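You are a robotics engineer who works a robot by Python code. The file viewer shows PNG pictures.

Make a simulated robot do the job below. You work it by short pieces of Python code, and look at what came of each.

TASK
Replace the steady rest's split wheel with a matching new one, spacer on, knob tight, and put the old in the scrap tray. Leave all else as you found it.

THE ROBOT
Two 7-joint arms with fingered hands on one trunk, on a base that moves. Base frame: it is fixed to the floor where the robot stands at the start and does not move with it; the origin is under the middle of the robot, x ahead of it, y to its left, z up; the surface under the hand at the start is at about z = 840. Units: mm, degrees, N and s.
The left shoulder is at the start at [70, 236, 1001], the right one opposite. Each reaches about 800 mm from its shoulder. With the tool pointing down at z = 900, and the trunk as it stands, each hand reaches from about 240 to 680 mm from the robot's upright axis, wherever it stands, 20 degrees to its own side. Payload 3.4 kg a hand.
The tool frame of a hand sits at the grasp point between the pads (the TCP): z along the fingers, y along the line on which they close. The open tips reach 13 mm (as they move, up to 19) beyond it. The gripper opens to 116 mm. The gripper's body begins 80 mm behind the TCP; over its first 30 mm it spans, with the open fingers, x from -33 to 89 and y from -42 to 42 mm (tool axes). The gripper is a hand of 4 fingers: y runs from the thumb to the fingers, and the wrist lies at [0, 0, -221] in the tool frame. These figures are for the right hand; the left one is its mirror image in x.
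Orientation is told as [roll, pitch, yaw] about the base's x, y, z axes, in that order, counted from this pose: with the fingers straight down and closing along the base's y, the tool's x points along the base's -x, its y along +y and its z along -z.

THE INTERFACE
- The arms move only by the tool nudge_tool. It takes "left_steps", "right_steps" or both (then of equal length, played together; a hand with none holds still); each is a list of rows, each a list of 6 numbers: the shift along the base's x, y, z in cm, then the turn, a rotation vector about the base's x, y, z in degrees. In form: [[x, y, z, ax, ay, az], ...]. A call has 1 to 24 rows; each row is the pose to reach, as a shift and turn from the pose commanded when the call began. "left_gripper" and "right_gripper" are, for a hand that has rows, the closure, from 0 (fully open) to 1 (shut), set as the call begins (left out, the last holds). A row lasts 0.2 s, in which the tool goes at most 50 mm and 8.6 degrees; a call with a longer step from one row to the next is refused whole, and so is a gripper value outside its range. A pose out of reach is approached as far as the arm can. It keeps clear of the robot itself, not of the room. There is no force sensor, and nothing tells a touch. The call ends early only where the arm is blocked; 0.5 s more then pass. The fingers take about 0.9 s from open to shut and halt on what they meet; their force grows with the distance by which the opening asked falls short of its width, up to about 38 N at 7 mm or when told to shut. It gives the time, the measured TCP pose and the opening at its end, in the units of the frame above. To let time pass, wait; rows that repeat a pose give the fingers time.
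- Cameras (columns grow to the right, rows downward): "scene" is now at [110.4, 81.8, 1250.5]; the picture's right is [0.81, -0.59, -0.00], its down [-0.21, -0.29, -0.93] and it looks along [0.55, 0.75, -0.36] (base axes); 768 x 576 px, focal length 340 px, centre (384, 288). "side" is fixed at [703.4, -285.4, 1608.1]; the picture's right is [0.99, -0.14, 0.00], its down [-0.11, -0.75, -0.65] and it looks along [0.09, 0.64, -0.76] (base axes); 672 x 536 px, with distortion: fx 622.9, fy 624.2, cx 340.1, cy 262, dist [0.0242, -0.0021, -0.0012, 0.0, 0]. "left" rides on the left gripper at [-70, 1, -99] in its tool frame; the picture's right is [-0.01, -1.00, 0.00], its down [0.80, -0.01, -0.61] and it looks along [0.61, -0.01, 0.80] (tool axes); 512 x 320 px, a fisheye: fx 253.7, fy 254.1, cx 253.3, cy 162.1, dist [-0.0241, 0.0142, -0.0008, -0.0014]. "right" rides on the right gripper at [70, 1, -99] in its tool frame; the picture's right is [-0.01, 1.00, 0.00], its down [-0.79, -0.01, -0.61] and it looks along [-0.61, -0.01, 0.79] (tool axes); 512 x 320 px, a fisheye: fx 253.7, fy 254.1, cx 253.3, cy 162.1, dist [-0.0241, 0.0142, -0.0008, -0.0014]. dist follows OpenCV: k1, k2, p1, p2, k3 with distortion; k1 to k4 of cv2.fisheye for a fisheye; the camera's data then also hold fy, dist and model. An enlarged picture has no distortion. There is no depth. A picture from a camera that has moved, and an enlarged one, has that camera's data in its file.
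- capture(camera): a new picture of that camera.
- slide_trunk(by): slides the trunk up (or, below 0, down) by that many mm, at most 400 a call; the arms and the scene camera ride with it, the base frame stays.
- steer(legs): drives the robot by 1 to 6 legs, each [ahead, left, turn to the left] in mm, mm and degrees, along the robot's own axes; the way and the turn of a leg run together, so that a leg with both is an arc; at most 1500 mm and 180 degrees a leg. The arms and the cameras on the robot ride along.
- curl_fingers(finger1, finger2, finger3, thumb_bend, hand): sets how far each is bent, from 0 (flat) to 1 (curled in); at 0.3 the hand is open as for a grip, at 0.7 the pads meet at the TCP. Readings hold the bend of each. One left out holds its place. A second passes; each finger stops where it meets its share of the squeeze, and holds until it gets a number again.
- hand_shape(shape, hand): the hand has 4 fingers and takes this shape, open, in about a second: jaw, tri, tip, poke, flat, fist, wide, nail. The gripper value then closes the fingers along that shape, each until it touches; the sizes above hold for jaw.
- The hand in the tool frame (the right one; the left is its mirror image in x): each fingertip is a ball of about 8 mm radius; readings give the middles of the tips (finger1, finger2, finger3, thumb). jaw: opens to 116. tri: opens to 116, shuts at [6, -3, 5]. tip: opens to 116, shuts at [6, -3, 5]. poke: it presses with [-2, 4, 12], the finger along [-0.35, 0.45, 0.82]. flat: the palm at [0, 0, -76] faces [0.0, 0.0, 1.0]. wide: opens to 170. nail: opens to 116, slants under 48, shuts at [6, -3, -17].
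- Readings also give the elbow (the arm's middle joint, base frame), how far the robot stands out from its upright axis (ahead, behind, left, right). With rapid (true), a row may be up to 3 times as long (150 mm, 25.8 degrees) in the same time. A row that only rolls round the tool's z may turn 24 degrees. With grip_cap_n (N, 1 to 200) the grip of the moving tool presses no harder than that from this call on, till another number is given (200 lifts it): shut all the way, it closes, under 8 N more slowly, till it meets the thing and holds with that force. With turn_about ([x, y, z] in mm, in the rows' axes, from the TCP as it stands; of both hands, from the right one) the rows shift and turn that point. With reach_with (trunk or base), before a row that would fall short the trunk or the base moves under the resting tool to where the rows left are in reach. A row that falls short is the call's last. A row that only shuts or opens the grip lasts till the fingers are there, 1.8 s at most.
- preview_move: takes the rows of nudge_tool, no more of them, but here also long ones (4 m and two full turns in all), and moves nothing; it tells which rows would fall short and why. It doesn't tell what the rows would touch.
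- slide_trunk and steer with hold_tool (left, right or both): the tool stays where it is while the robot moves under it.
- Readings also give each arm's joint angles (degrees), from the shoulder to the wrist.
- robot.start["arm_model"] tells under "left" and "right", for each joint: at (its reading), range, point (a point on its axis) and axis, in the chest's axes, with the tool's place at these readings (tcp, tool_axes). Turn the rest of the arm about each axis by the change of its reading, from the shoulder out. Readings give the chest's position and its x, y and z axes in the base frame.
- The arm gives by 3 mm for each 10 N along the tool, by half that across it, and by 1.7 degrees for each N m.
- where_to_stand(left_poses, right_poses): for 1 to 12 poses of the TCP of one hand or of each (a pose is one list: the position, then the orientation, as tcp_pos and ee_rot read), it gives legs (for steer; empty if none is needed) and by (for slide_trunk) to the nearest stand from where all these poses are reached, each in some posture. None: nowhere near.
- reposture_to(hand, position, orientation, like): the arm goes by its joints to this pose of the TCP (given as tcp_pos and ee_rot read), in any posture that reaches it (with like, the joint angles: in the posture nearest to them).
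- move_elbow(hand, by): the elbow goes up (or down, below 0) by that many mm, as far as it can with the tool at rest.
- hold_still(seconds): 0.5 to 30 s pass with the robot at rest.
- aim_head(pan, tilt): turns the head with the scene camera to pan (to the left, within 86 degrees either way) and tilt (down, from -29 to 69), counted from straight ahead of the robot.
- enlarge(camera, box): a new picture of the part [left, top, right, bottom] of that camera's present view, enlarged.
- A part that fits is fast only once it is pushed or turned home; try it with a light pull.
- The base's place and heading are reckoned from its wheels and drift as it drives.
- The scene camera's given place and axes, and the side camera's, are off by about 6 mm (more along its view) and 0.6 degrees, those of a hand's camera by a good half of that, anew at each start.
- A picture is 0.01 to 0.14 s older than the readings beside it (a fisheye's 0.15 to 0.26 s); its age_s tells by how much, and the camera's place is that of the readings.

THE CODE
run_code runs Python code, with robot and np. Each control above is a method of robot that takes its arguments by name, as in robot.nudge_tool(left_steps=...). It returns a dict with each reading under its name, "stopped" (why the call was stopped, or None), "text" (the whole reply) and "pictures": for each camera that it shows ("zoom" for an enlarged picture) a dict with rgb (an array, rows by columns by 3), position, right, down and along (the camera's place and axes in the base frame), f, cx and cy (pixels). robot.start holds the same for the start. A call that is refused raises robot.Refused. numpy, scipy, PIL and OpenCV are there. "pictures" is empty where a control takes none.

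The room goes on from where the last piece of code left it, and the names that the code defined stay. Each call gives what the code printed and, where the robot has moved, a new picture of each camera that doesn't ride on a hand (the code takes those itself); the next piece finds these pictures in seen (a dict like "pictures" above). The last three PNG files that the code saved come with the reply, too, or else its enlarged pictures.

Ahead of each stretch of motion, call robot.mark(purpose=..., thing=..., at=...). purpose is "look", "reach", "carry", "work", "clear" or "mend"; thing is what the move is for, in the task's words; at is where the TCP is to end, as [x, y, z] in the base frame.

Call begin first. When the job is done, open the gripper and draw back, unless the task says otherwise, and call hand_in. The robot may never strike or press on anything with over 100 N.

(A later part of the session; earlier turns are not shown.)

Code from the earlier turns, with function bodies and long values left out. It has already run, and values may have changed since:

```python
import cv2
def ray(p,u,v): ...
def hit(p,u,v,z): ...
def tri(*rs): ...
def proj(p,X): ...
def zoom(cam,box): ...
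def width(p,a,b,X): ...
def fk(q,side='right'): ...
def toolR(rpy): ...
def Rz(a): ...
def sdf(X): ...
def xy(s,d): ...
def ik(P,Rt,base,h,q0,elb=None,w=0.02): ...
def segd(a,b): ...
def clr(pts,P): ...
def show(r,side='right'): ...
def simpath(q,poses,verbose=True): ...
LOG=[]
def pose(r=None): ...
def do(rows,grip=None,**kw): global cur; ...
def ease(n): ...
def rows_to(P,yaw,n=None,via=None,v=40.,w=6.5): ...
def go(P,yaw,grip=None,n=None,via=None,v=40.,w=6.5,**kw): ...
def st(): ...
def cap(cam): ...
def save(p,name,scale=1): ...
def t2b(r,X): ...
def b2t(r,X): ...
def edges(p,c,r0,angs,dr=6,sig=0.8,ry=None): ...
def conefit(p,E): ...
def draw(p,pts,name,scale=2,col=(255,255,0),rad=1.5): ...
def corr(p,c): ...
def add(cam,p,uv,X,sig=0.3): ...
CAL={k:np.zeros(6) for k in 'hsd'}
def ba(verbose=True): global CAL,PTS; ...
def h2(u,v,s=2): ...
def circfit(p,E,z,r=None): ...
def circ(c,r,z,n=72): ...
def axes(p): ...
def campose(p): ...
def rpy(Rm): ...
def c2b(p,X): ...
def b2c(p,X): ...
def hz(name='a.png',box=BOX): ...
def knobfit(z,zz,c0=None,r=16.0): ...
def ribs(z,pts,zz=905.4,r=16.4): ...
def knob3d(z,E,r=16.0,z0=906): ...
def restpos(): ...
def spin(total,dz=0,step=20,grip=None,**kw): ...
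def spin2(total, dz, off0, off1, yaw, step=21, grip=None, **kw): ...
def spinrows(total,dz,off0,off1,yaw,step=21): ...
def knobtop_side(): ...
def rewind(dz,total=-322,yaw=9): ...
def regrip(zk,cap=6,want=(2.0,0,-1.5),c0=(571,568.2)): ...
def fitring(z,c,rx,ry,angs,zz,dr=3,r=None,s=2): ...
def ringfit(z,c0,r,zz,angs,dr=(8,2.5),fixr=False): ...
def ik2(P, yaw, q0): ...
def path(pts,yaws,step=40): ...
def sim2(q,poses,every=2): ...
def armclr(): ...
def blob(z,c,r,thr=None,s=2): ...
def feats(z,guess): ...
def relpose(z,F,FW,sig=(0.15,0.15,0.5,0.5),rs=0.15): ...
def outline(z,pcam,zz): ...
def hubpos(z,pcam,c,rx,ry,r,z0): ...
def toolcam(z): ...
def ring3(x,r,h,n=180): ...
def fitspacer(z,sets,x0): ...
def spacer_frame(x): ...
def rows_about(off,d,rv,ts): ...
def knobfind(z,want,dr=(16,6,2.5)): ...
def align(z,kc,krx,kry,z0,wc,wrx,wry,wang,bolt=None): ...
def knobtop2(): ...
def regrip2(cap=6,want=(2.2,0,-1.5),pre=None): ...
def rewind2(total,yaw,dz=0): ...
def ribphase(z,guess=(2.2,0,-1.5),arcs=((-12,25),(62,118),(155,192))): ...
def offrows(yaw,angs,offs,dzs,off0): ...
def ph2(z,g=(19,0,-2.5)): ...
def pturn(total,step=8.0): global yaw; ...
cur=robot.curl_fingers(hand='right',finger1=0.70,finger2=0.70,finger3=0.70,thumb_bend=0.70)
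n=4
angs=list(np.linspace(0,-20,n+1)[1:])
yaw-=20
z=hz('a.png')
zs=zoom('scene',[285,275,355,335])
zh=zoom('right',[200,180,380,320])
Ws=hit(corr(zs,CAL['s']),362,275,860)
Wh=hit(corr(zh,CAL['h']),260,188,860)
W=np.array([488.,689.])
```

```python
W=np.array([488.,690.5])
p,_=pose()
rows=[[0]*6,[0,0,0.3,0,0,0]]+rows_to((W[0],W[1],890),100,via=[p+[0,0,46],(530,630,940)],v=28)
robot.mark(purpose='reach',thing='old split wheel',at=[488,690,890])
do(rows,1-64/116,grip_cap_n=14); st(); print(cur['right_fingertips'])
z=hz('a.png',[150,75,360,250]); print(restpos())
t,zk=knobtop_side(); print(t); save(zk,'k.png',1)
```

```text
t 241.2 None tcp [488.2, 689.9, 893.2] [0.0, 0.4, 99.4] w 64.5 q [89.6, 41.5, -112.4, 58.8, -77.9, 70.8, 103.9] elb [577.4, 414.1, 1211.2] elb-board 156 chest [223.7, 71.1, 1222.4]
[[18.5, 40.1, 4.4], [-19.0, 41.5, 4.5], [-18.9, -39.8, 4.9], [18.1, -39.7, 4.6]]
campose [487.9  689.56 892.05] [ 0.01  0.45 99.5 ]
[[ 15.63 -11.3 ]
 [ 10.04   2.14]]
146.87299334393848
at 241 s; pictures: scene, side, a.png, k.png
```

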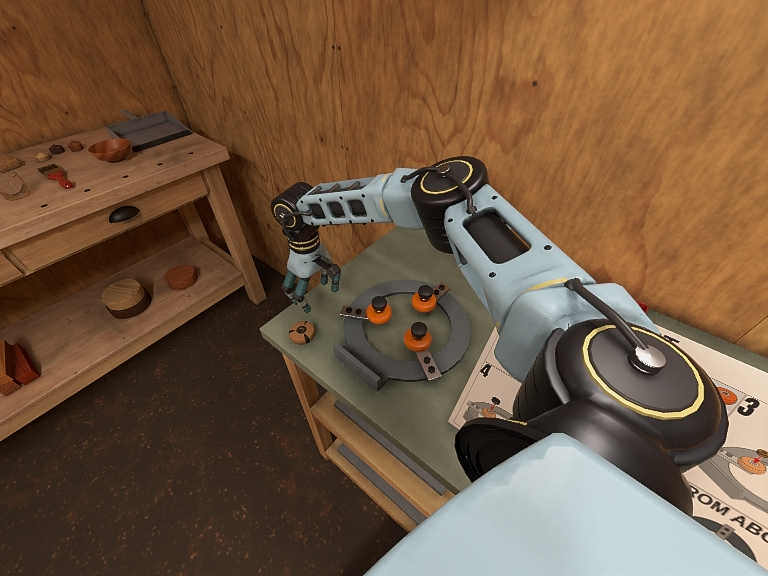

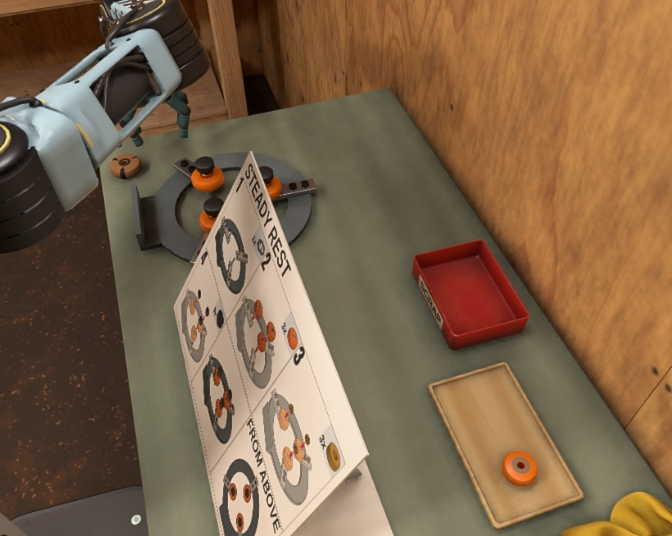

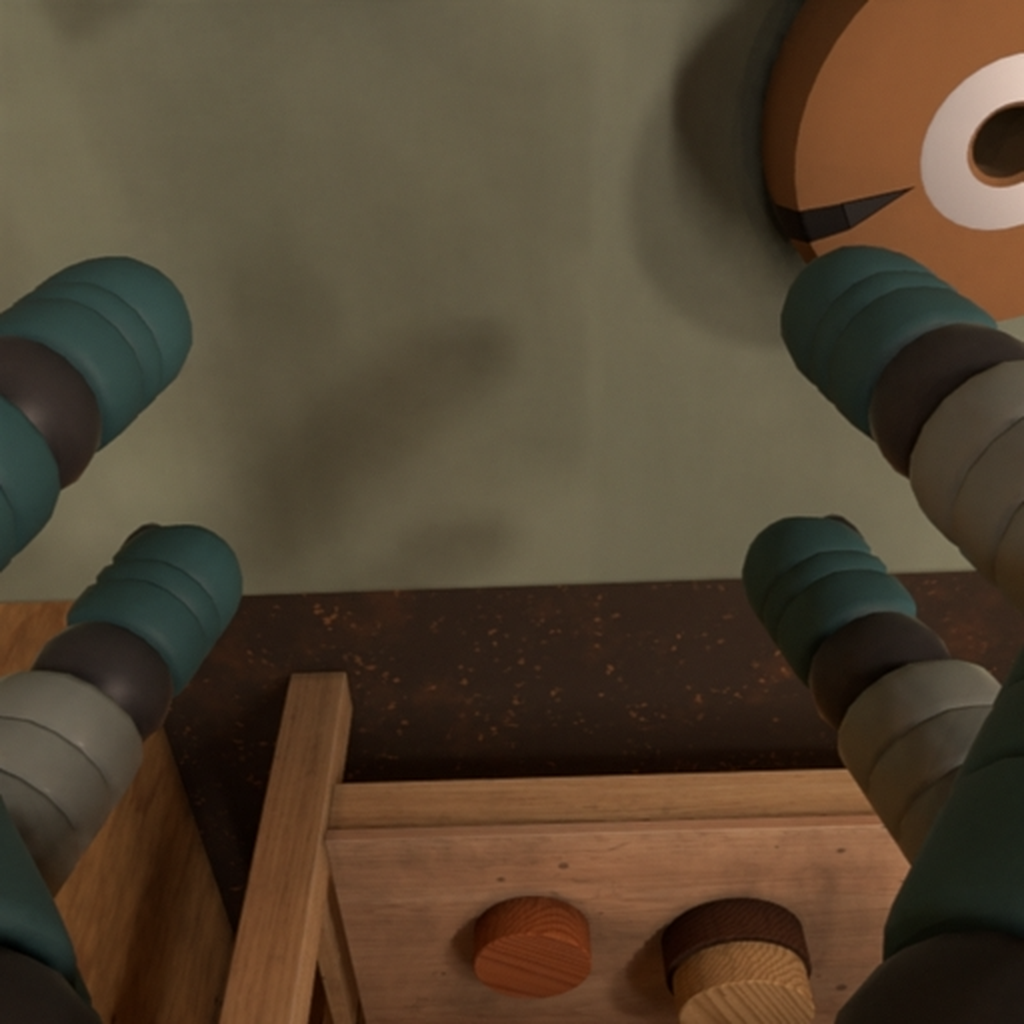

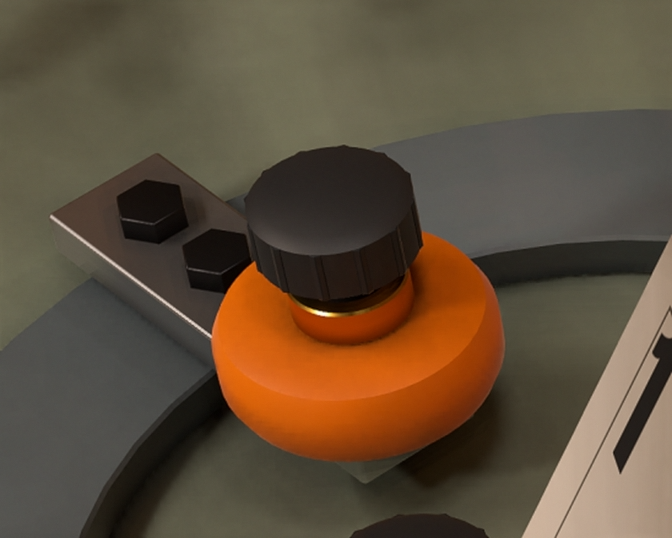

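```python
zs=zoom('scene',[255,295,345,365]); save(zs,'s.png',1)
zh=zoom('right',[280,30,440,190]); save(zh,'h.png',2)
zd2=zoom('side',[85,130,175,200]); save(zd2,'d.png',1)
print(cur['text'])
```

```text
clock: 241.2
left_tcp_pos: [-280.3, 308.8, 1248.3]
left_ee_rot: [-0.1, 0.1, 98.1]
left_grip_width: 116.0
left_shape: jaw
left_bend: [0.3, 0.3, 0.3, 0.3]
left_fingertips: [[-18.4, 66.2, 5.4], [18.6, 66.6, 4.7], [19.4, -66.2, 5.6], [-19.5, -65.6, 5.0]]
left_joint angles: [28.6, 129.0, -11.0, 100.8, -51.4, 103.3, -88.4]
left_elbow: [-225.3, 20.5, 1382.8]
right_tcp_pos: [488.2, 689.9, 893.2]
right_ee_rot: [0.0, 0.4, 99.4]
right_grip_width: 64.5
right_shape: jaw
right_bend: [0.48, 0.48, 0.48, 0.48]
right_fingertips: [[18.5, 40.1, 4.4], [-19.0, 41.5, 4.5], [-18.9, -39.8, 4.9], [18.1, -39.7, 4.6]]
right_joint angles: [89.6, 41.5, -112.4, 58.8, -77.9, 70.8, 103.9]
right_elbow: [577.4, 414.1, 1211.2]
right joints allow a turn about the tool's z of: [70.0, -270.0]
trunk travel left (down, up): [-732.0, 208.0]
robot x, y, heading: [224.3, 69.3, 98.0]
stands out: [624.0, 263.0, 542.0, 467.0]
chest position: [223.7, 71.1, 1222.4]
chest axes: [[-0.1397, 0.9902, -0.0021], [-0.9902, -0.1397, -0.0003], [-0.0006, 0.002, 1.0]]
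head pan, tilt: [-48.1, 45.0]
at 241 s; pictures: s.png, h.png, d.png
```

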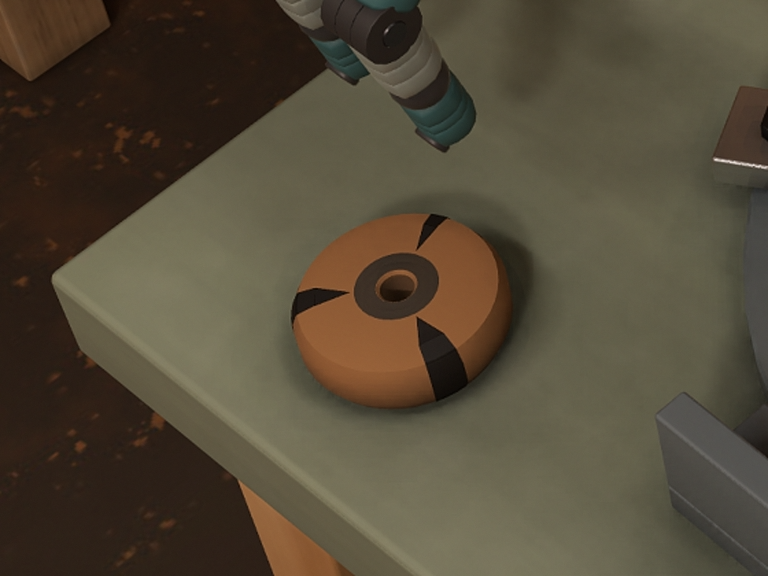

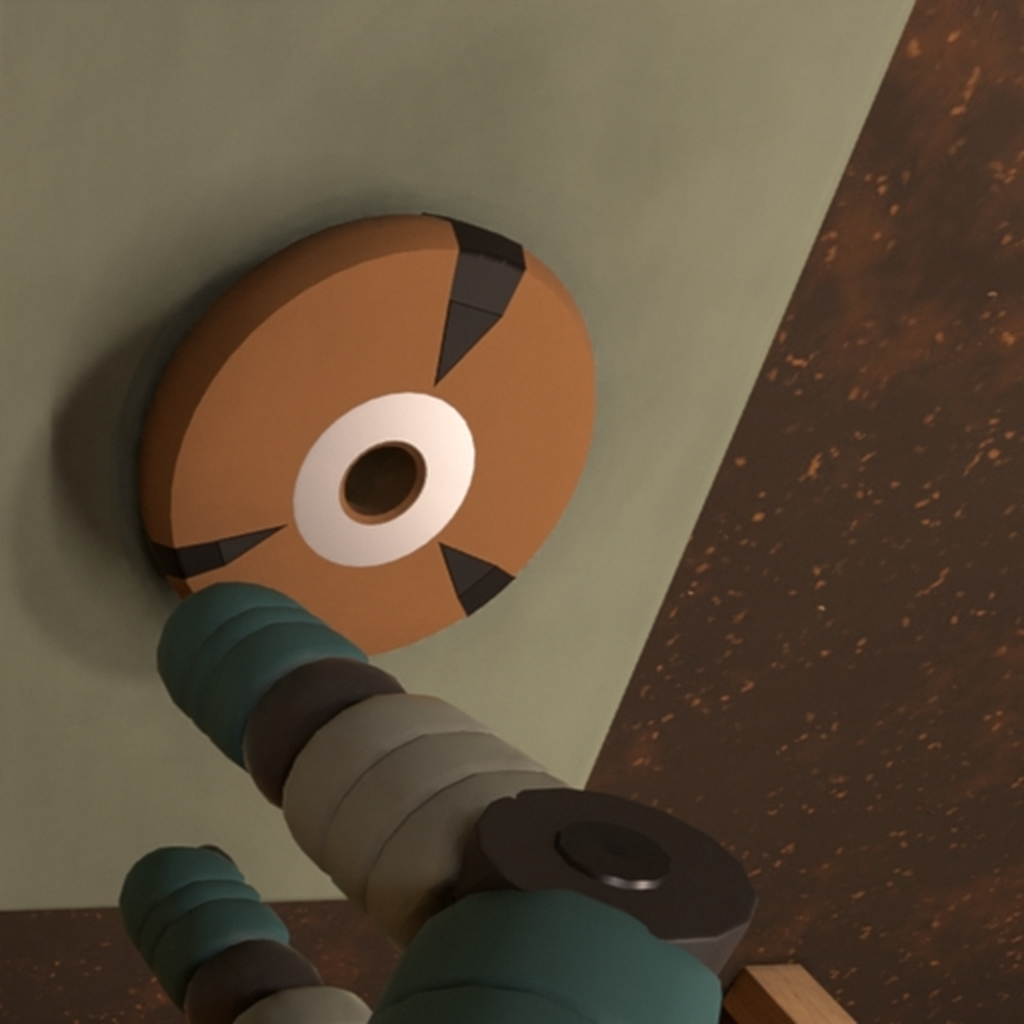

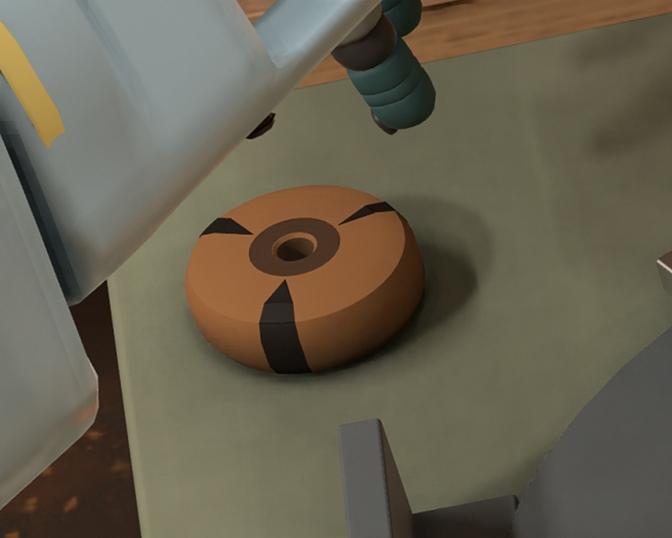

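```python
Ws=hit(corr(zs,CAL['s']),396,286,860); Wh=hit(corr(zh,CAL['h']),384/2,480/2,860); Wd=hit(corr(zd2,CAL['d']),294,246,860); print(Ws,Wh,Wd)
c,E=ringfit(zh,Wh[:2],11,860,np.arange(0,360,10.),dr=(9,2)); print(c)
ph=corr(zh,CAL['h'])
print('edge',hit(ph,915/2,0,838.5),hit(ph,585/2,790/2,838.5))
print('rest foot',hit(corr(zd2,CAL['d']),360,421,890),hit(corr(zs,CAL['s']),670,403,890))
```

```text
[418.35 645.5  860.  ] [427.88 650.96 860.  ] [420.44 644.83 860.  ]
[427.94 651.37  11.13]
edge [379.87 594.5  838.5 ] [357.74 703.32 838.5 ]
rest foot [452.   543.46 890.  ] [443.23 548.41 890.  ]
at 241 s; pictures: none, as the robot has not moved
```

```python
print(CAL)
P,Rm=pose(); print(P,[P+Rm@np.array(t) for t in cur['right_fingertips']])
cs,cd=corr(zs,CAL['s']),corr(zd2,CAL['d'])
print('tip by scene',hit(cs,445,115,888.8),'side',hit(cd,405,98,888.8))
print('campose',campose(zh)[0],rpy(campose(zh)[1]))
t1=P+Rm@np.array(cur['right_fingertips'][0]); print(proj(ph,t1[None])*2)
print('raw',hit(zs,396,286,860),hit(zd2,294,246,860),hit(zh,192,240,860))
zh2=zoom('right',[280,30,440,190]); print(ringfit(zh2,c[:2],11,860,np.arange(0,360,10.),dr=(9,2))[0],zh2.get('age_s'),zh.get('age_s'))
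```

```text
{'h': array([ 1.62, -1.72, -7.13, -0.11,  0.14,  0.2 ]), 's': array([ 1.1 , -3.09, -9.99, -0.08, -0.54,  0.02]), 'd': array([-4.51,  1.11, -1.82,  0.07, -0.46, -0.19])}
[488.2 689.9 893.2] [array([451.66, 665.07, 888.93]), array([444.16, 701.84, 888.57]), array([524.38, 715.01, 888.17]), array([530.33, 678.5 , 888.73])]
tip by scene [449.57 664.06 888.8 ] side [452.91 661.57 888.8 ]
campose [487.9  689.56 892.05] [ 0.01  0.45 99.5 ]
[[224.44 660.39]]
raw [424.64 639.23 860.  ] [436.37 642.95 860.  ] [431.69 655.22 860.  ]
[427.94 651.36  11.14] 0.18 0.18
at 241 s; pictures: 414_zoom.png
```

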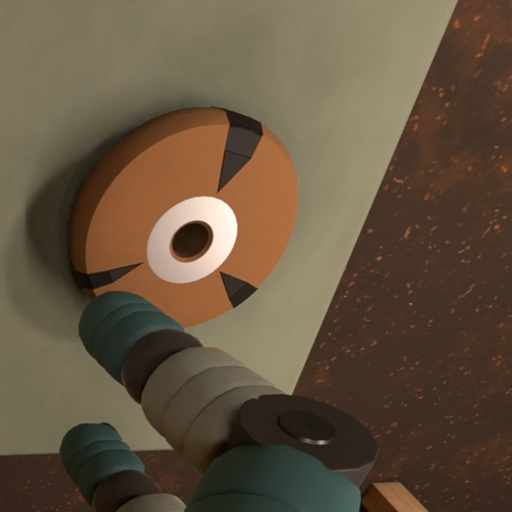

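```python
print(tri(ray(cs,396,286),ray(cd,294,246),ray(ph,192,240)))
print(tri(ray(cs,396,286),ray(ph,192,240)),tri(ray(cd,294,246),ray(ph,192,240)),tri(ray(cs,396,286),ray(cd,294,246)))
for zz in (860,856,852): 
    print(zz,ringfit(zh,hit(ph,192,240,zz)[:2],11,zz,np.arange(0,360,10.),dr=(9,2))[0], hit(cs,396,286,zz),hit(cd,294,246,zz))
# hub width by scene and side
print(np.linalg.norm(hit(cd,249,250,858)-hit(cd,340,243,858)),np.linalg.norm(hit(cd,185,283,850)-hit(cd,426,275,850)))
```

```text
(array([420.4 , 653.45, 851.15]), [0.7798196361534213, 3.11693676052173, 2.617764096780689])
(array([421.53, 654.41, 848.24]), [0.4196194052864953, 0.4196194052867259]) (array([420.05, 654.06, 850.94]), [2.8445004635755455, 2.844500463575669]) (array([419.28, 648.18, 857.01]), [0.2628097186311569, 0.2628097186310753])
860 [427.94 651.37  11.13] [418.35 645.5  860.  ] [420.44 644.83 860.  ]
856 [425.91 652.43  11.38] [419.37 648.69 856.  ] [418.96 649.81 856.  ]
852 [423.82 653.46  11.6 ] [420.4  651.87 852.  ] [417.47 654.79 852.  ]
21.95692953889346 58.941120275729574
at 241 s; pictures: none, as the robot has not moved
```

```python
robot.mark(purpose='reach',thing='old split wheel',at=[423,650,884])
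go((423,650,884),99.5,v=30)
z=hz('a.png',[150,75,360,250]); pc=corr(z,CAL['h'])
c,E=ringfit(z,np.array([424,650.]),11,860,np.arange(0,360,10.),dr=(16,9,2)); print(c)
zz=pc['position'][2]-(pc['position'][2]-860)*11/c[2]; c2=circfit(pc,E,zz); X=np.array([c2[0],c2[1],zz]); print(X,b2c(z,X)[0])
```

```text
t 242.2 None tcp [423.6, 651.1, 881.0] [-0.3, -0.2, 99.7] w 64.5 q [91.1, 42.2, -114.0, 75.0, -83.2, 67.6, 119.7] elb [578.3, 411.0, 1214.3] elb-board 156 chest [223.3, 71.1, 1222.4]
campose [422.28 651.65 879.78] [-0.14 -0.06 99.68]
[425.52 653.23  11.16]
[425.62 652.1  861.81] [ 0.14 -3.32 17.97]
at 242 s; pictures: scene, side, a.png
```

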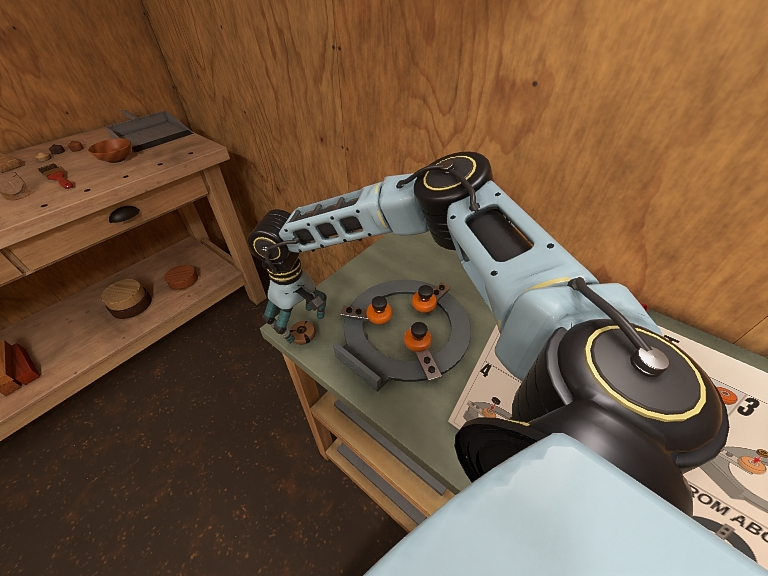

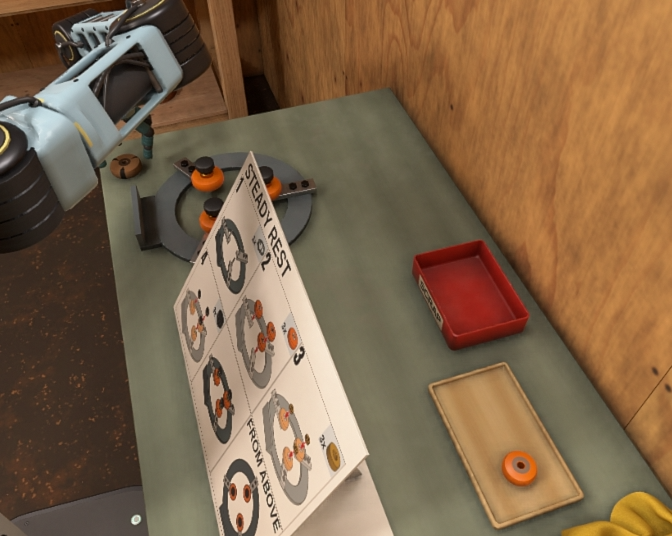

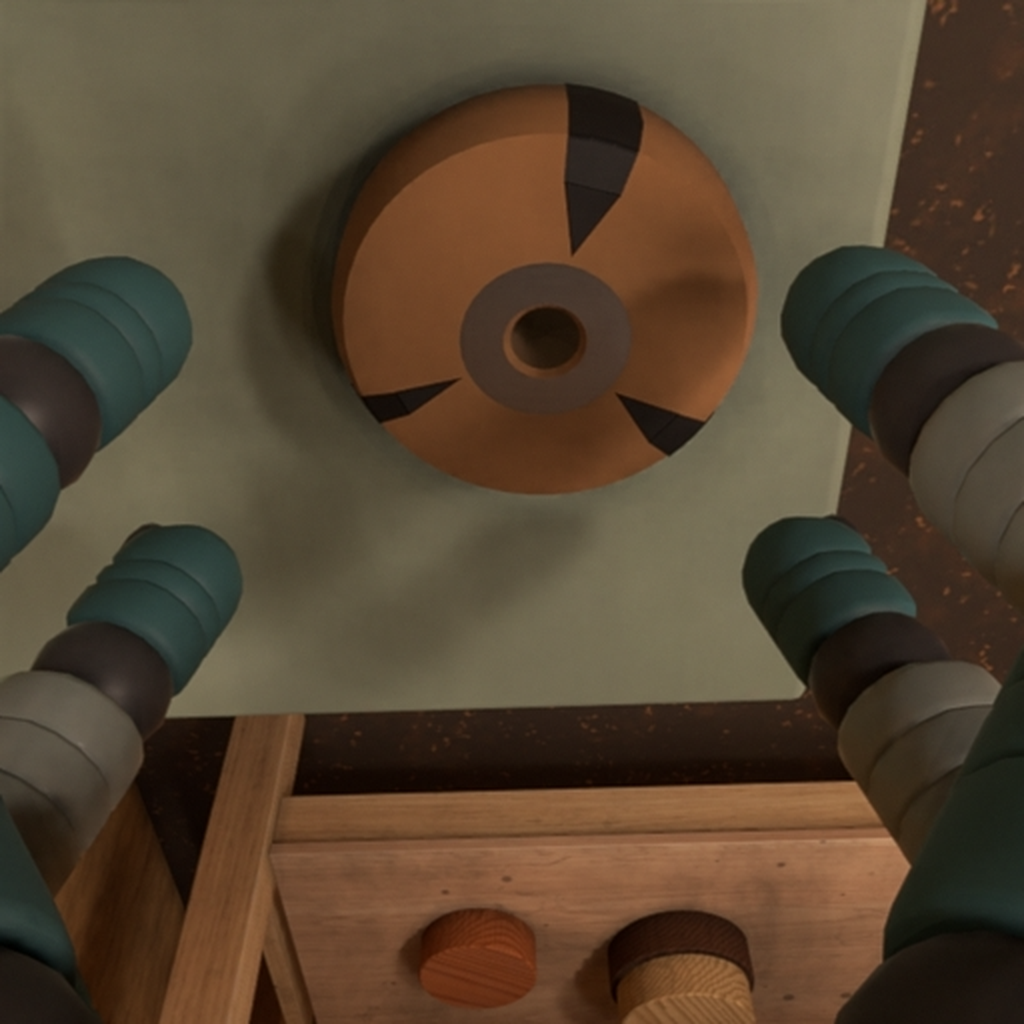

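```python
z=hz('a.png',[150,75,360,250]); pc=corr(z,CAL['h'])
g=hit(pc,273,169,860); print(g)
c,E=ringfit(z,g[:2],11,860,np.arange(0,360,10.),dr=(9,2)); print(c)
zz=pc['position'][2]-(pc['position'][2]-860)*11/c[2]; c2=circfit(pc,E,zz); X=np.array([c2[0],c2[1],zz]); Xt=b2c(z,X)[0]; print(X,Xt)
im=cv2.resize(z['rgb'],None,fx=2,fy=2)
for e in E: cv2.circle(im,(int(e[0]*2+0.5),int(e[1]*2+0.5)),2,(0,255,0),-1)
from PIL import Image
Image.fromarray(im).save('a.png')
```

```text
campose [422.28 651.65 879.78] [-0.14 -0.06 99.68]
[416.28 642.49 860.  ]
[416.37 642.99  10.81]
[416.09 644.15 857.84] [ 6.37  7.42 21.92]
at 242 s; pictures: a.png
```

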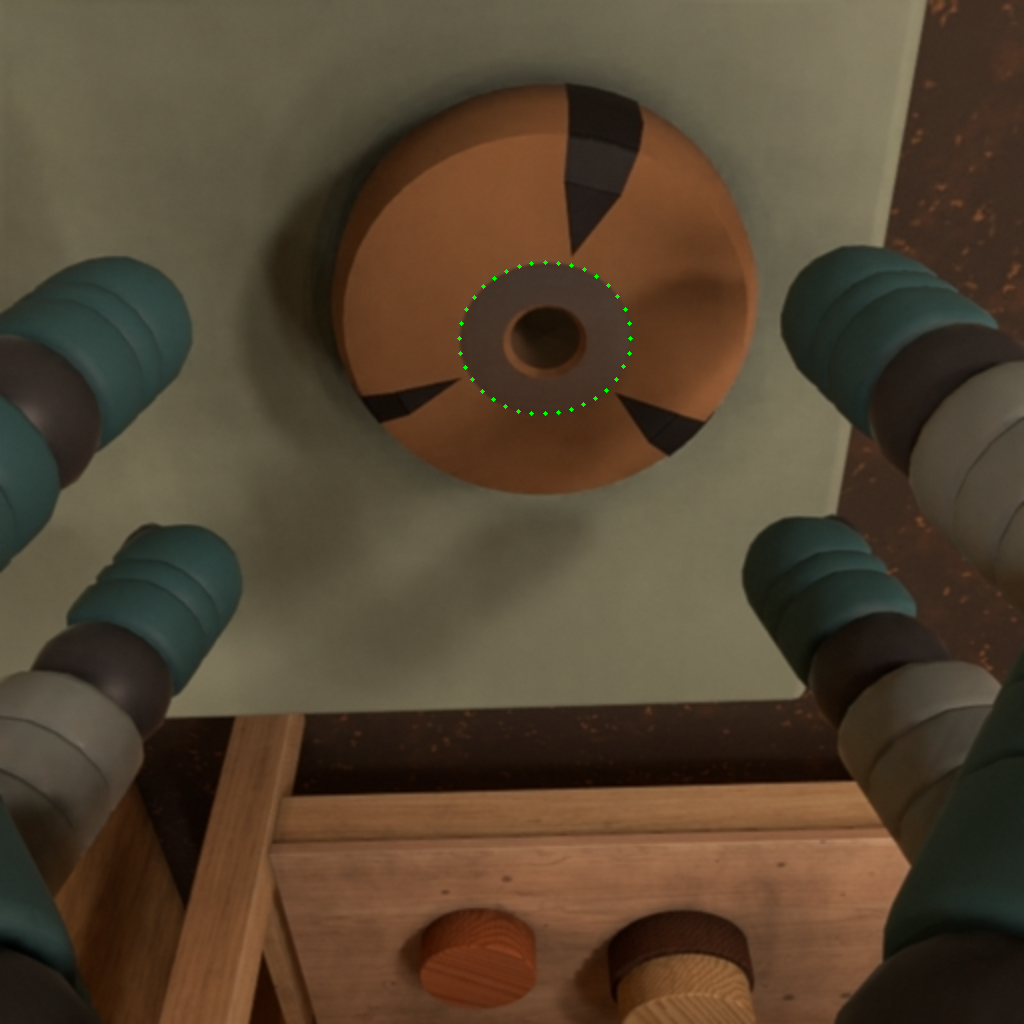

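```python
P,Rm=campose(z); d=Rm@np.array([5.8,6.6,0]); print(d)
robot.mark(purpose='reach',thing='old split wheel',at=[417,644,853])
rows=[np.r_[d[:2]*0.8,-3,0,0,0],np.r_[d[:2],-12,0,0,0],np.r_[d[:2],-22,0,0,0],np.r_[d[:2],-27,0,0,0]]
rows=[r*[.1,.1,.1,1,1,1] for r in rows]
do(rows); st()
z=hz(None,[150,75,360,250]); pc=corr(z,CAL['h'])
g=c2b(z,(0,0,-6))[0]
c,E=ringfit(z,g[:2],11,g[2],np.arange(0,360,10.),dr=(12,6,2)); zz=pc['position'][2]-(pc['position'][2]-g[2])*11/c[2]; c2=circfit(pc,E,zz); X=np.array([c2[0],c2[1],zz]); Xt=b2c(z,X)[0]; print(X,Xt)
im=cv2.resize(z['rgb'],None,fx=2,fy=2)
for e in E: cv2.circle(im,(int(e[0]*2+0.5),int(e[1]*2+0.5)),2,(0,255,0),-1)
Image.fromarray(im).save('a.png')
```

```text
[-5.53 -6.83 -0.02]
t 243.4 None tcp [418.3, 646.0, 852.9] [-0.1, -0.1, 99.7] w 64.5 q [88.0, 41.0, -114.6, 74.3, -84.3, 64.6, 120.7] elb [576.0, 414.3, 1201.7] elb-board 151 chest [223.4, 71.2, 1222.4]
campose [417.9  644.22 853.33] [-0.09  0.06 99.71]
[419.61 645.38 859.04] [-0.85 -1.89 -5.71]
at 243 s; pictures: scene, side, a.png
```

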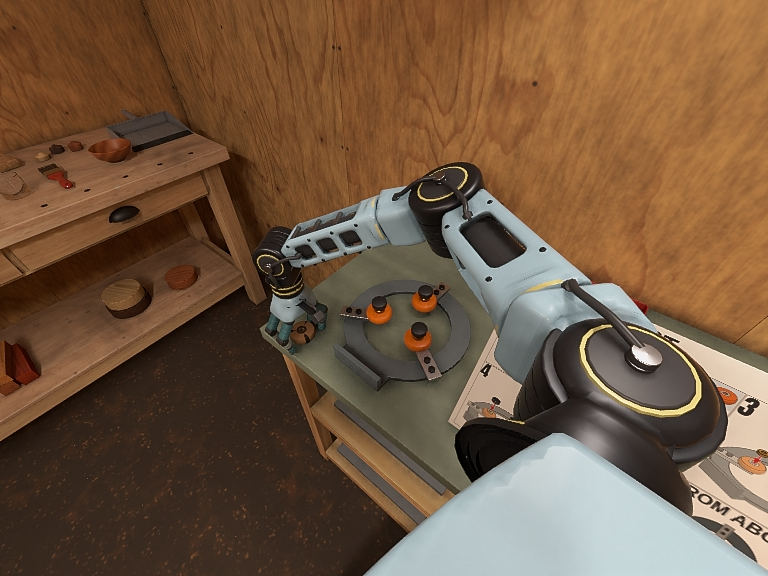

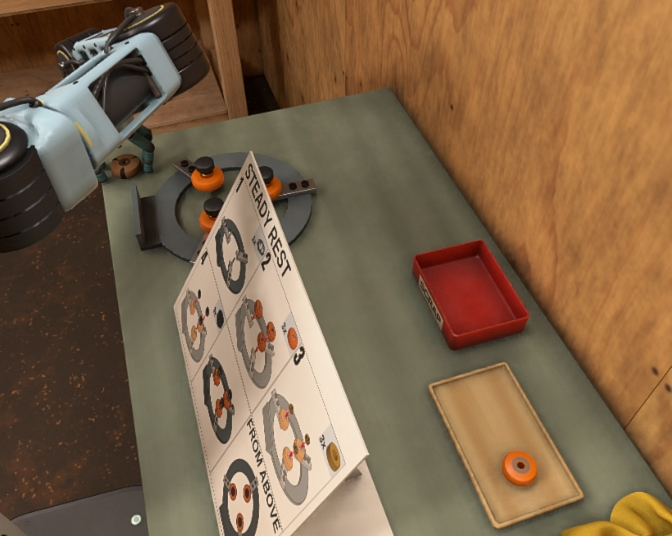

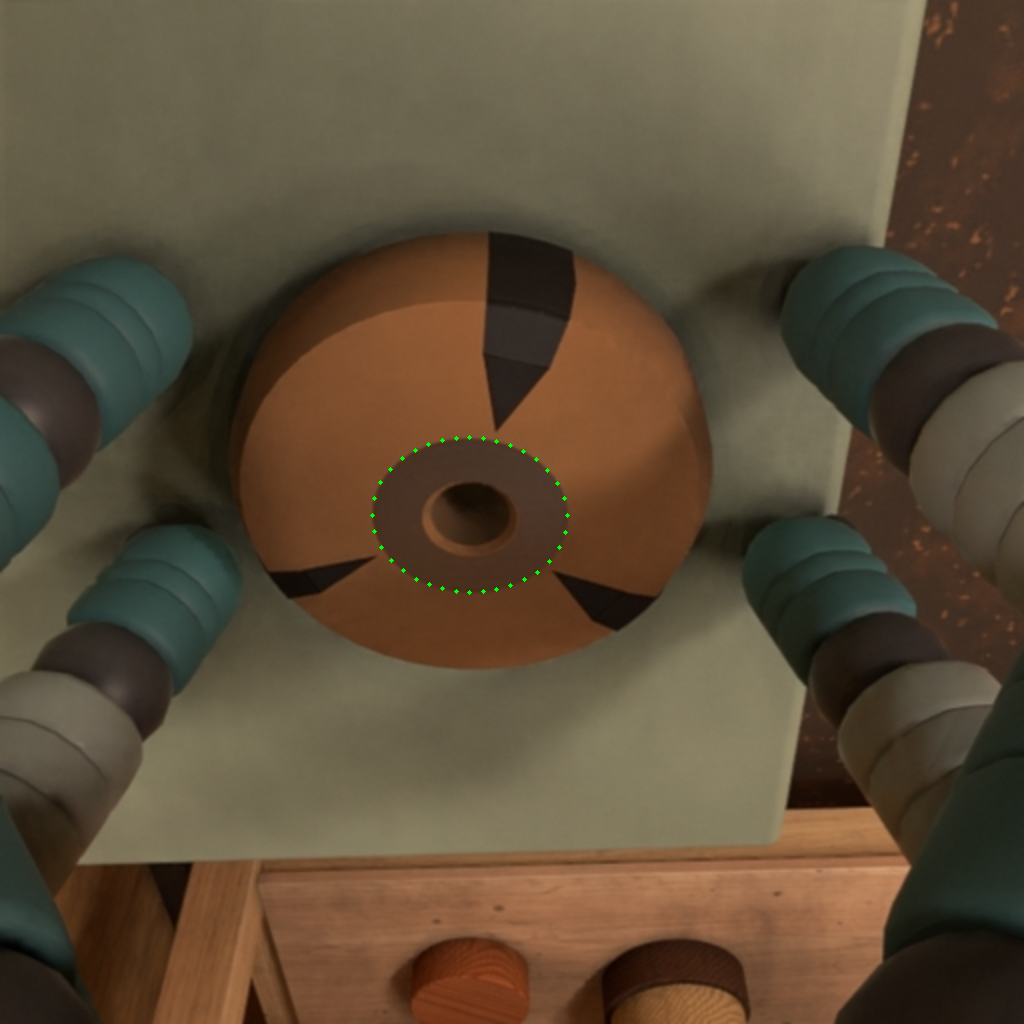

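```python
do([[0.1,0.05,0,0,0,0]]*2,1.0,grip_cap_n=14); st(); print(cur['right_fingertips'])
p,_=pose()
q=sim2(np.array(cur['right_joint angles']),path([p,p+[0,0,90],(590,620,1070),(740,520,1115),(835,415,1135)],[100,100,80,62,47]),every=3)
rows=rows_to((835,415,1135),47,via=[p+[0,0,110],(590,625,1075),(745,525,1120)]); print(len(rows)); print(np.round(p+np.array(rows)[:,:3]*10).tolist())
print(robot.preview_move(right_steps=[[float(v) for v in r] for r in rows])['text'][:300])
```

```text
t 244.4 None tcp [418.5, 646.4, 853.3] [-0.1, -0.1, 99.7] w 43.1 q [87.9, 40.9, -114.5, 74.1, -84.3, 64.6, 120.6] elb [576.0, 414.3, 1201.7] elb-board 151 chest [223.4, 70.7, 1222.4]
[[18.6, 30.5, 6.0], [-19.1, 32.0, 4.9], [-18.7, -28.9, 4.8], [18.1, -28.7, 5.1]]
[418. 646. 883.] 100 [  91.   42. -114.   76.  -83.   68.  120.] e0.0 elb [ 580.  413. 1217.] [157, 158, 354]
[447. 642. 964.] 97 [ 100.   49. -112.   82.  -81.   77.  122.] e0.0 elb [ 610.  393. 1250.] [160, 162, 347]
[ 533.  629. 1028.] 87 [ 109.   62. -111.   85.  -81.   86.  122.] e0.0 elb [ 655.  350. 1264.] [156, 157, 313]
[ 620.  600. 1079.] 76 [ 116.   73. -110.   84.  -83.   96.  122.] e0.0 elb [ 687.  305. 1264.] [152, 156, 267]
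[ 710.  540. 1106.] 66 [ 123.   87. -107.   85.  -90.  107.  121.] e0.0 elb [ 713.  248. 1241.] [131, 136, 208]
[ 788.  468. 1125.] 54 [106.  99. -82.  85. -95. 114. 118.] e0.2 elb [ 723.  195. 1225.] [117, 120, 179]
[ 835.  415. 1135.] 47 [ 91. 106. -67.  82. -94. 114. 115.] e0.0 elb [ 724.  158. 1235.] [126, 129, 188]
18
[[418.0, 646.0, 873.0], [418.0, 646.0, 898.0], [422.0, 646.0, 927.0], [435.0, 644.0, 957.0], [459.0, 641.0, 985.0], [490.0, 637.0, 1010.0], [526.0, 632.0, 1033.0], [563.0, 624.0, 1054.0], [601.0, 610.0, 1073.0], [639.0, 592.0, 1088.0], [676.0, 570.0, 1100.0], [709.0, 546.0, 1109.0], [740.0, 521.0, 1117.0], [766.0, 496.0, 1123.0], [788.0, 471.0, 1127.0], [807.0, 449.0, 1130.0], [822.0, 430.0, 1133.0], [835.0, 415.0, 1135.0]]
every row is in reach
right fingertips at the last pose, as now bent (base frame): [[801.0, 420.0, 1131.0], [825.0, 449.0, 1131.0], [870.0, 407.0, 1131.0], [844.0, 381.0, 1130.0]]
at 244 s; pictures: scene, side
```

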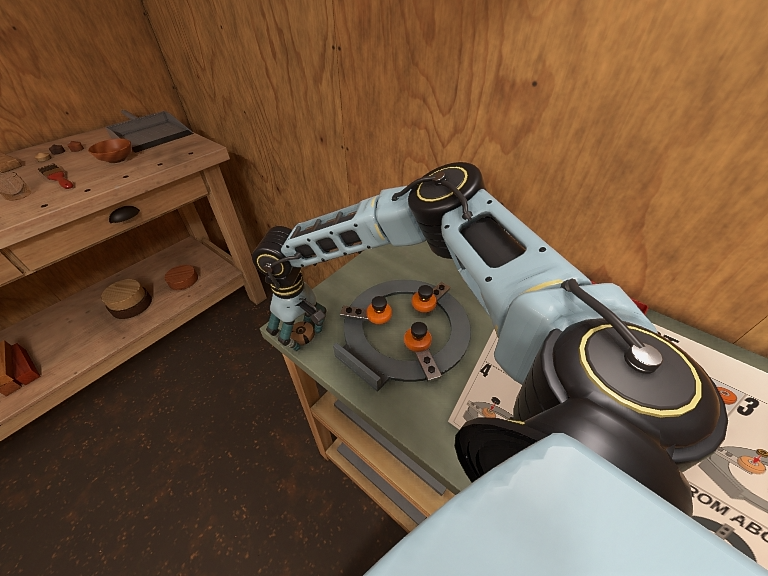

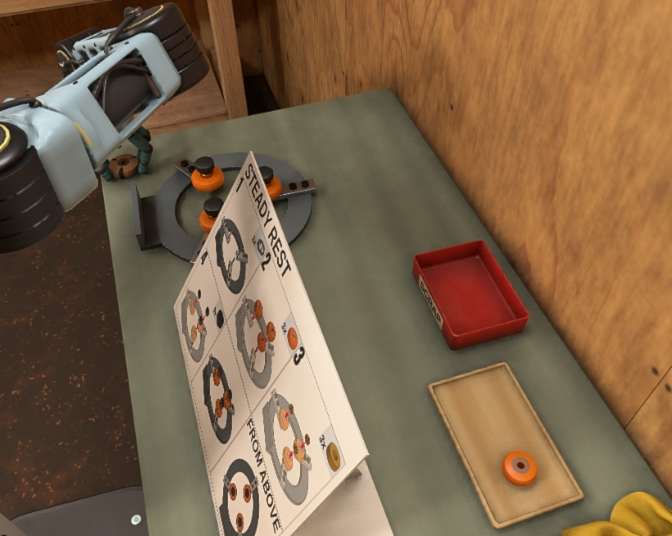

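```python
robot.mark(purpose='carry',thing='old split wheel',at=[835,415,1135])
rows=[[0]*6]*3+[[0,0,0.6,0,0,0]]+rows_to((835,415,1135),47,via=[p+[0,0,110],(590,625,1075),(745,525,1120)])
do(rows); st(); print(cur['right_fingertips'],armclr())
z=hz('a.png',[150,75,360,250])
```

```text
t 249.5 None tcp [833.6, 412.4, 1135.9] [0.2, -0.1, 46.8] w 38.7 q [95.5, 106.2, -69.2, 82.2, -95.3, 115.2, 115.7] elb [724.4, 157.0, 1231.3] elb-board 125 chest [225.0, 69.4, 1225.8]
[[19.8, 27.1, 4.3], [-19.1, 28.7, 4.7], [-19.1, -27.4, 4.3], [19.8, -26.0, 4.3]] [122, 124, 186]
campose [ 835.02  412.66 1136.25] [ 0.29 -0.21 46.93]
at 250 s; pictures: scene, side, a.png
```

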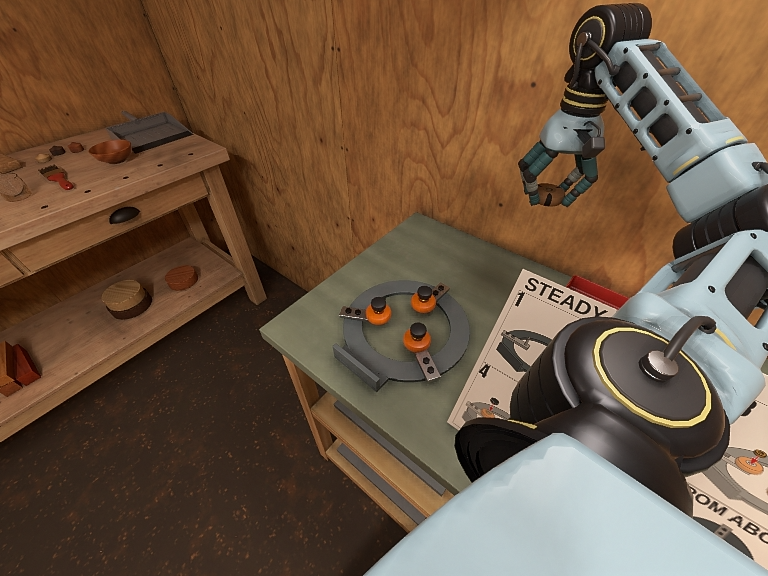

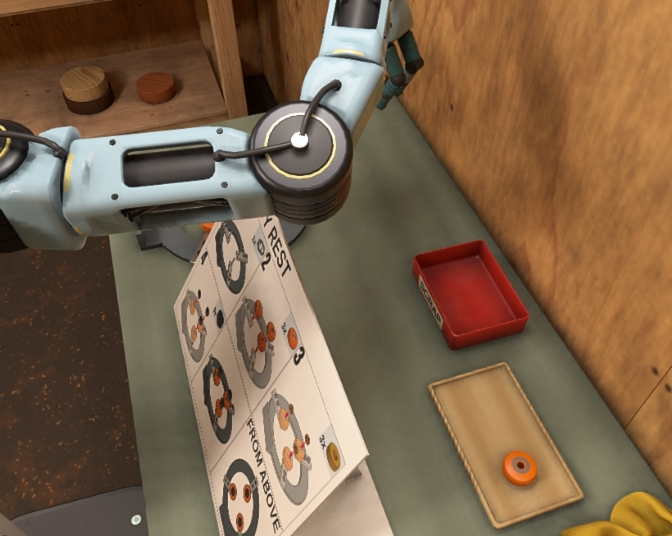

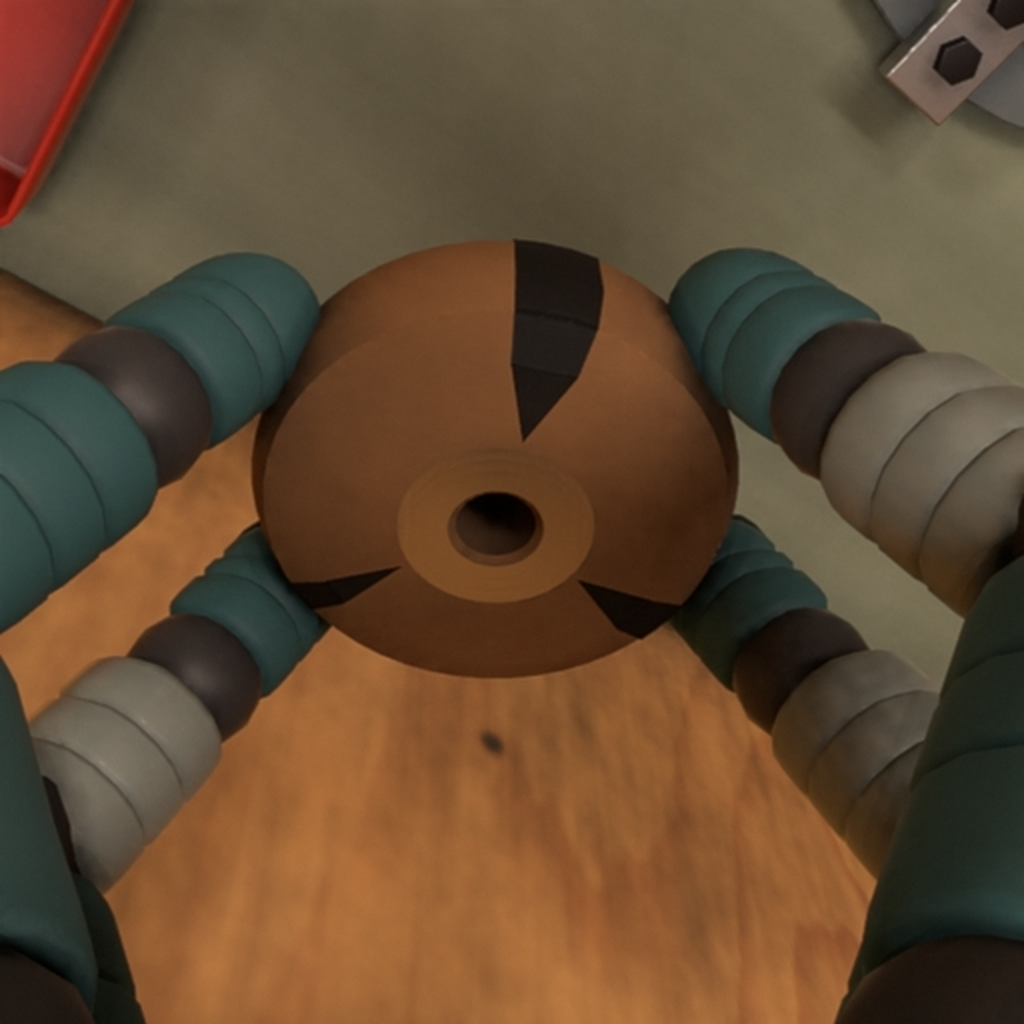

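```python
robot.mark(purpose='carry',thing='old split wheel',at=[958,272,905])
cur=robot.move_elbow(hand='right',by=140); st(); print(armclr())
p,_=pose()
q=sim2(np.array(cur['right_joint angles']),path([p,(925,300,1080),(955,272,980),(958,272,905),(958,272,857)],[47,20,10,8,8]),every=1)
```

```text
t 251.5 None tcp [833.0, 413.9, 1136.5] [0.3, -0.1, 46.8] w 38.7 q [28.5, 128.2, -46.1, 82.2, -55.6, 84.5, 107.7] elb [680.9, 146.6, 1370.0] elb-board 263 chest [225.0, 69.4, 1226.3]
[230, 259, 186]
[ 856.  385. 1122.] 40 [ 31. 130. -53.  82. -55.  82. 109.] e0.0 elb [ 682.  136. 1368.] [231, 256, 197]
[ 879.  357. 1108.] 34 [ 34. 131. -60.  80. -54.  80. 110.] e0.0 elb [ 682.  127. 1365.] [231, 251, 213]
[ 902.  328. 1094.] 27 [ 36. 131. -66.  77. -53.  78. 111.] e0.0 elb [ 684.  120. 1360.] [228, 244, 230]
[ 925.  300. 1080.] 20 [ 37. 130. -72.  73. -52.  77. 112.] e0.0 elb [ 687.  117. 1353.] [224, 236, 247]
[ 935.  291. 1047.] 17 [ 39. 127. -77.  72. -52.  73. 113.] e0.0 elb [ 694.  119. 1341.] [215, 221, 255]
[ 945.  281. 1013.] 13 [ 40. 124. -83.  69. -51.  69. 114.] e0.0 elb [ 701.  124. 1327.] [204, 204, 263]
[955. 272. 980.] 10 [ 42. 121. -89.  66. -49.  66. 114.] e0.0 elb [ 708.  130. 1310.] [191, 188, 271]
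[956. 272. 942.] 9 [ 44. 116. -94.  64. -47.  61. 114.] e0.0 elb [ 714.  139. 1293.] [176, 170, 272]
[958. 272. 905.] 8 [  46.  112. -100.   60.  -44.   57.  113.] e0.0 elb [ 720.  151. 1273.] [160, 152, 274]
[958. 272. 881.] 8 [  47.  108. -105.   58.  -42.   55.  112.] e0.0 elb [ 722.  160. 1260.] [148, 140, 274]
[958. 272. 857.] 8 [  48.  104. -110.   55.  -37.   52.  109.] e0.0 elb [ 724.  171. 1245.] [135, 128, 275]
at 252 s; pictures: scene, side
```

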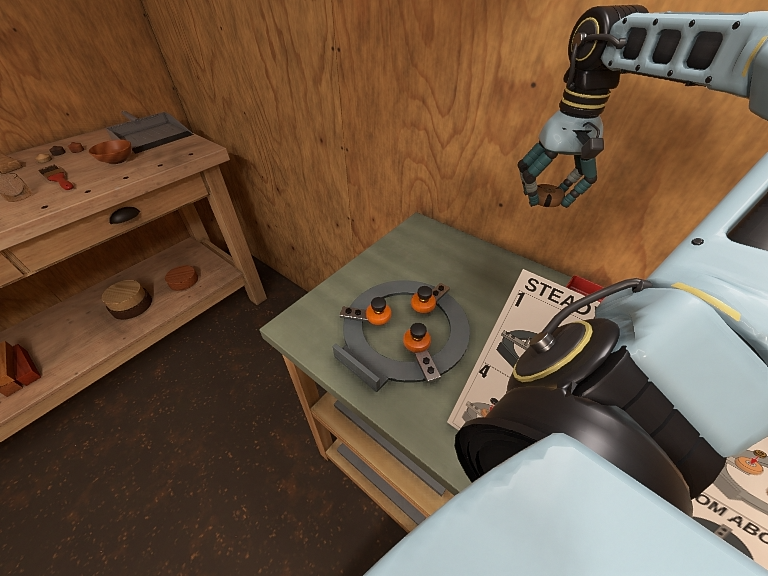

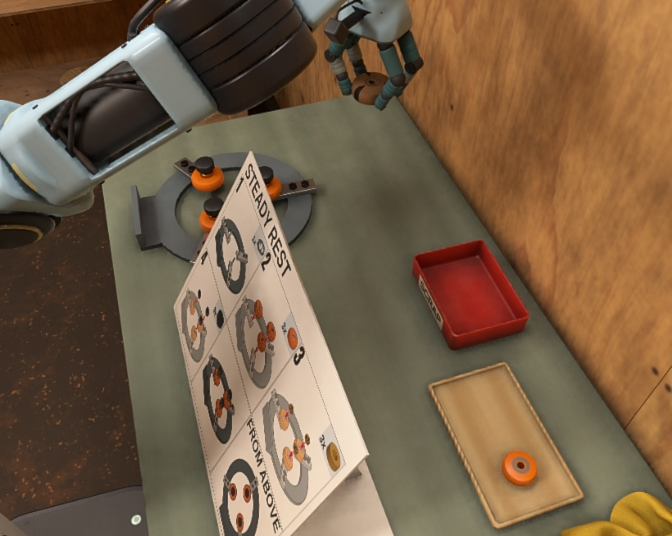

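```python
pd=corr(seen['side'],CAL['d'])
wl=[hit(pd,u,v,838.5) for u,v in ((392,90),(480,226),(560,340),(640,452))]; print(np.round(wl))
print(np.round([hit(pd,u,v,872) for u,v in ((413,255),(482,241),(528,317),(452,337))]))
wx=np.interp(272,[w[1] for w in wl[::-1]],[w[0] for w in wl[::-1]]); print('wall x',wx)
if wx>1035:
    go((957,271,905),8,via=[(925,300,1085),(955,272,1000)],v=36); print(armclr())
    z=hz('a.png',[96,0,416,320])
```

```text
[[ 956.  833.  838.]
 [1031.  418.  838.]
 [1083.  178.  838.]
 [1122.    0.  838.]]
[[ 895.  341.  872.]
 [1010.  355.  872.]
 [1035.  201.  872.]
 [ 917.  182.  872.]]
wall x 1062.3521145662583
t 254.3 None tcp [960.2, 271.0, 903.5] [-0.1, 0.0, 8.4] w 38.3 q [46.1, 110.8, -101.3, 58.7, -43.5, 57.6, 111.7] elb [717.6, 152.8, 1272.1] elb-board 165 chest [224.8, 69.0, 1225.8]
[156, 150, 278]
campose [962.   270.61 904.08] [-0.05  0.01  8.5 ]
at 254 s; pictures: scene, side, a.png
```

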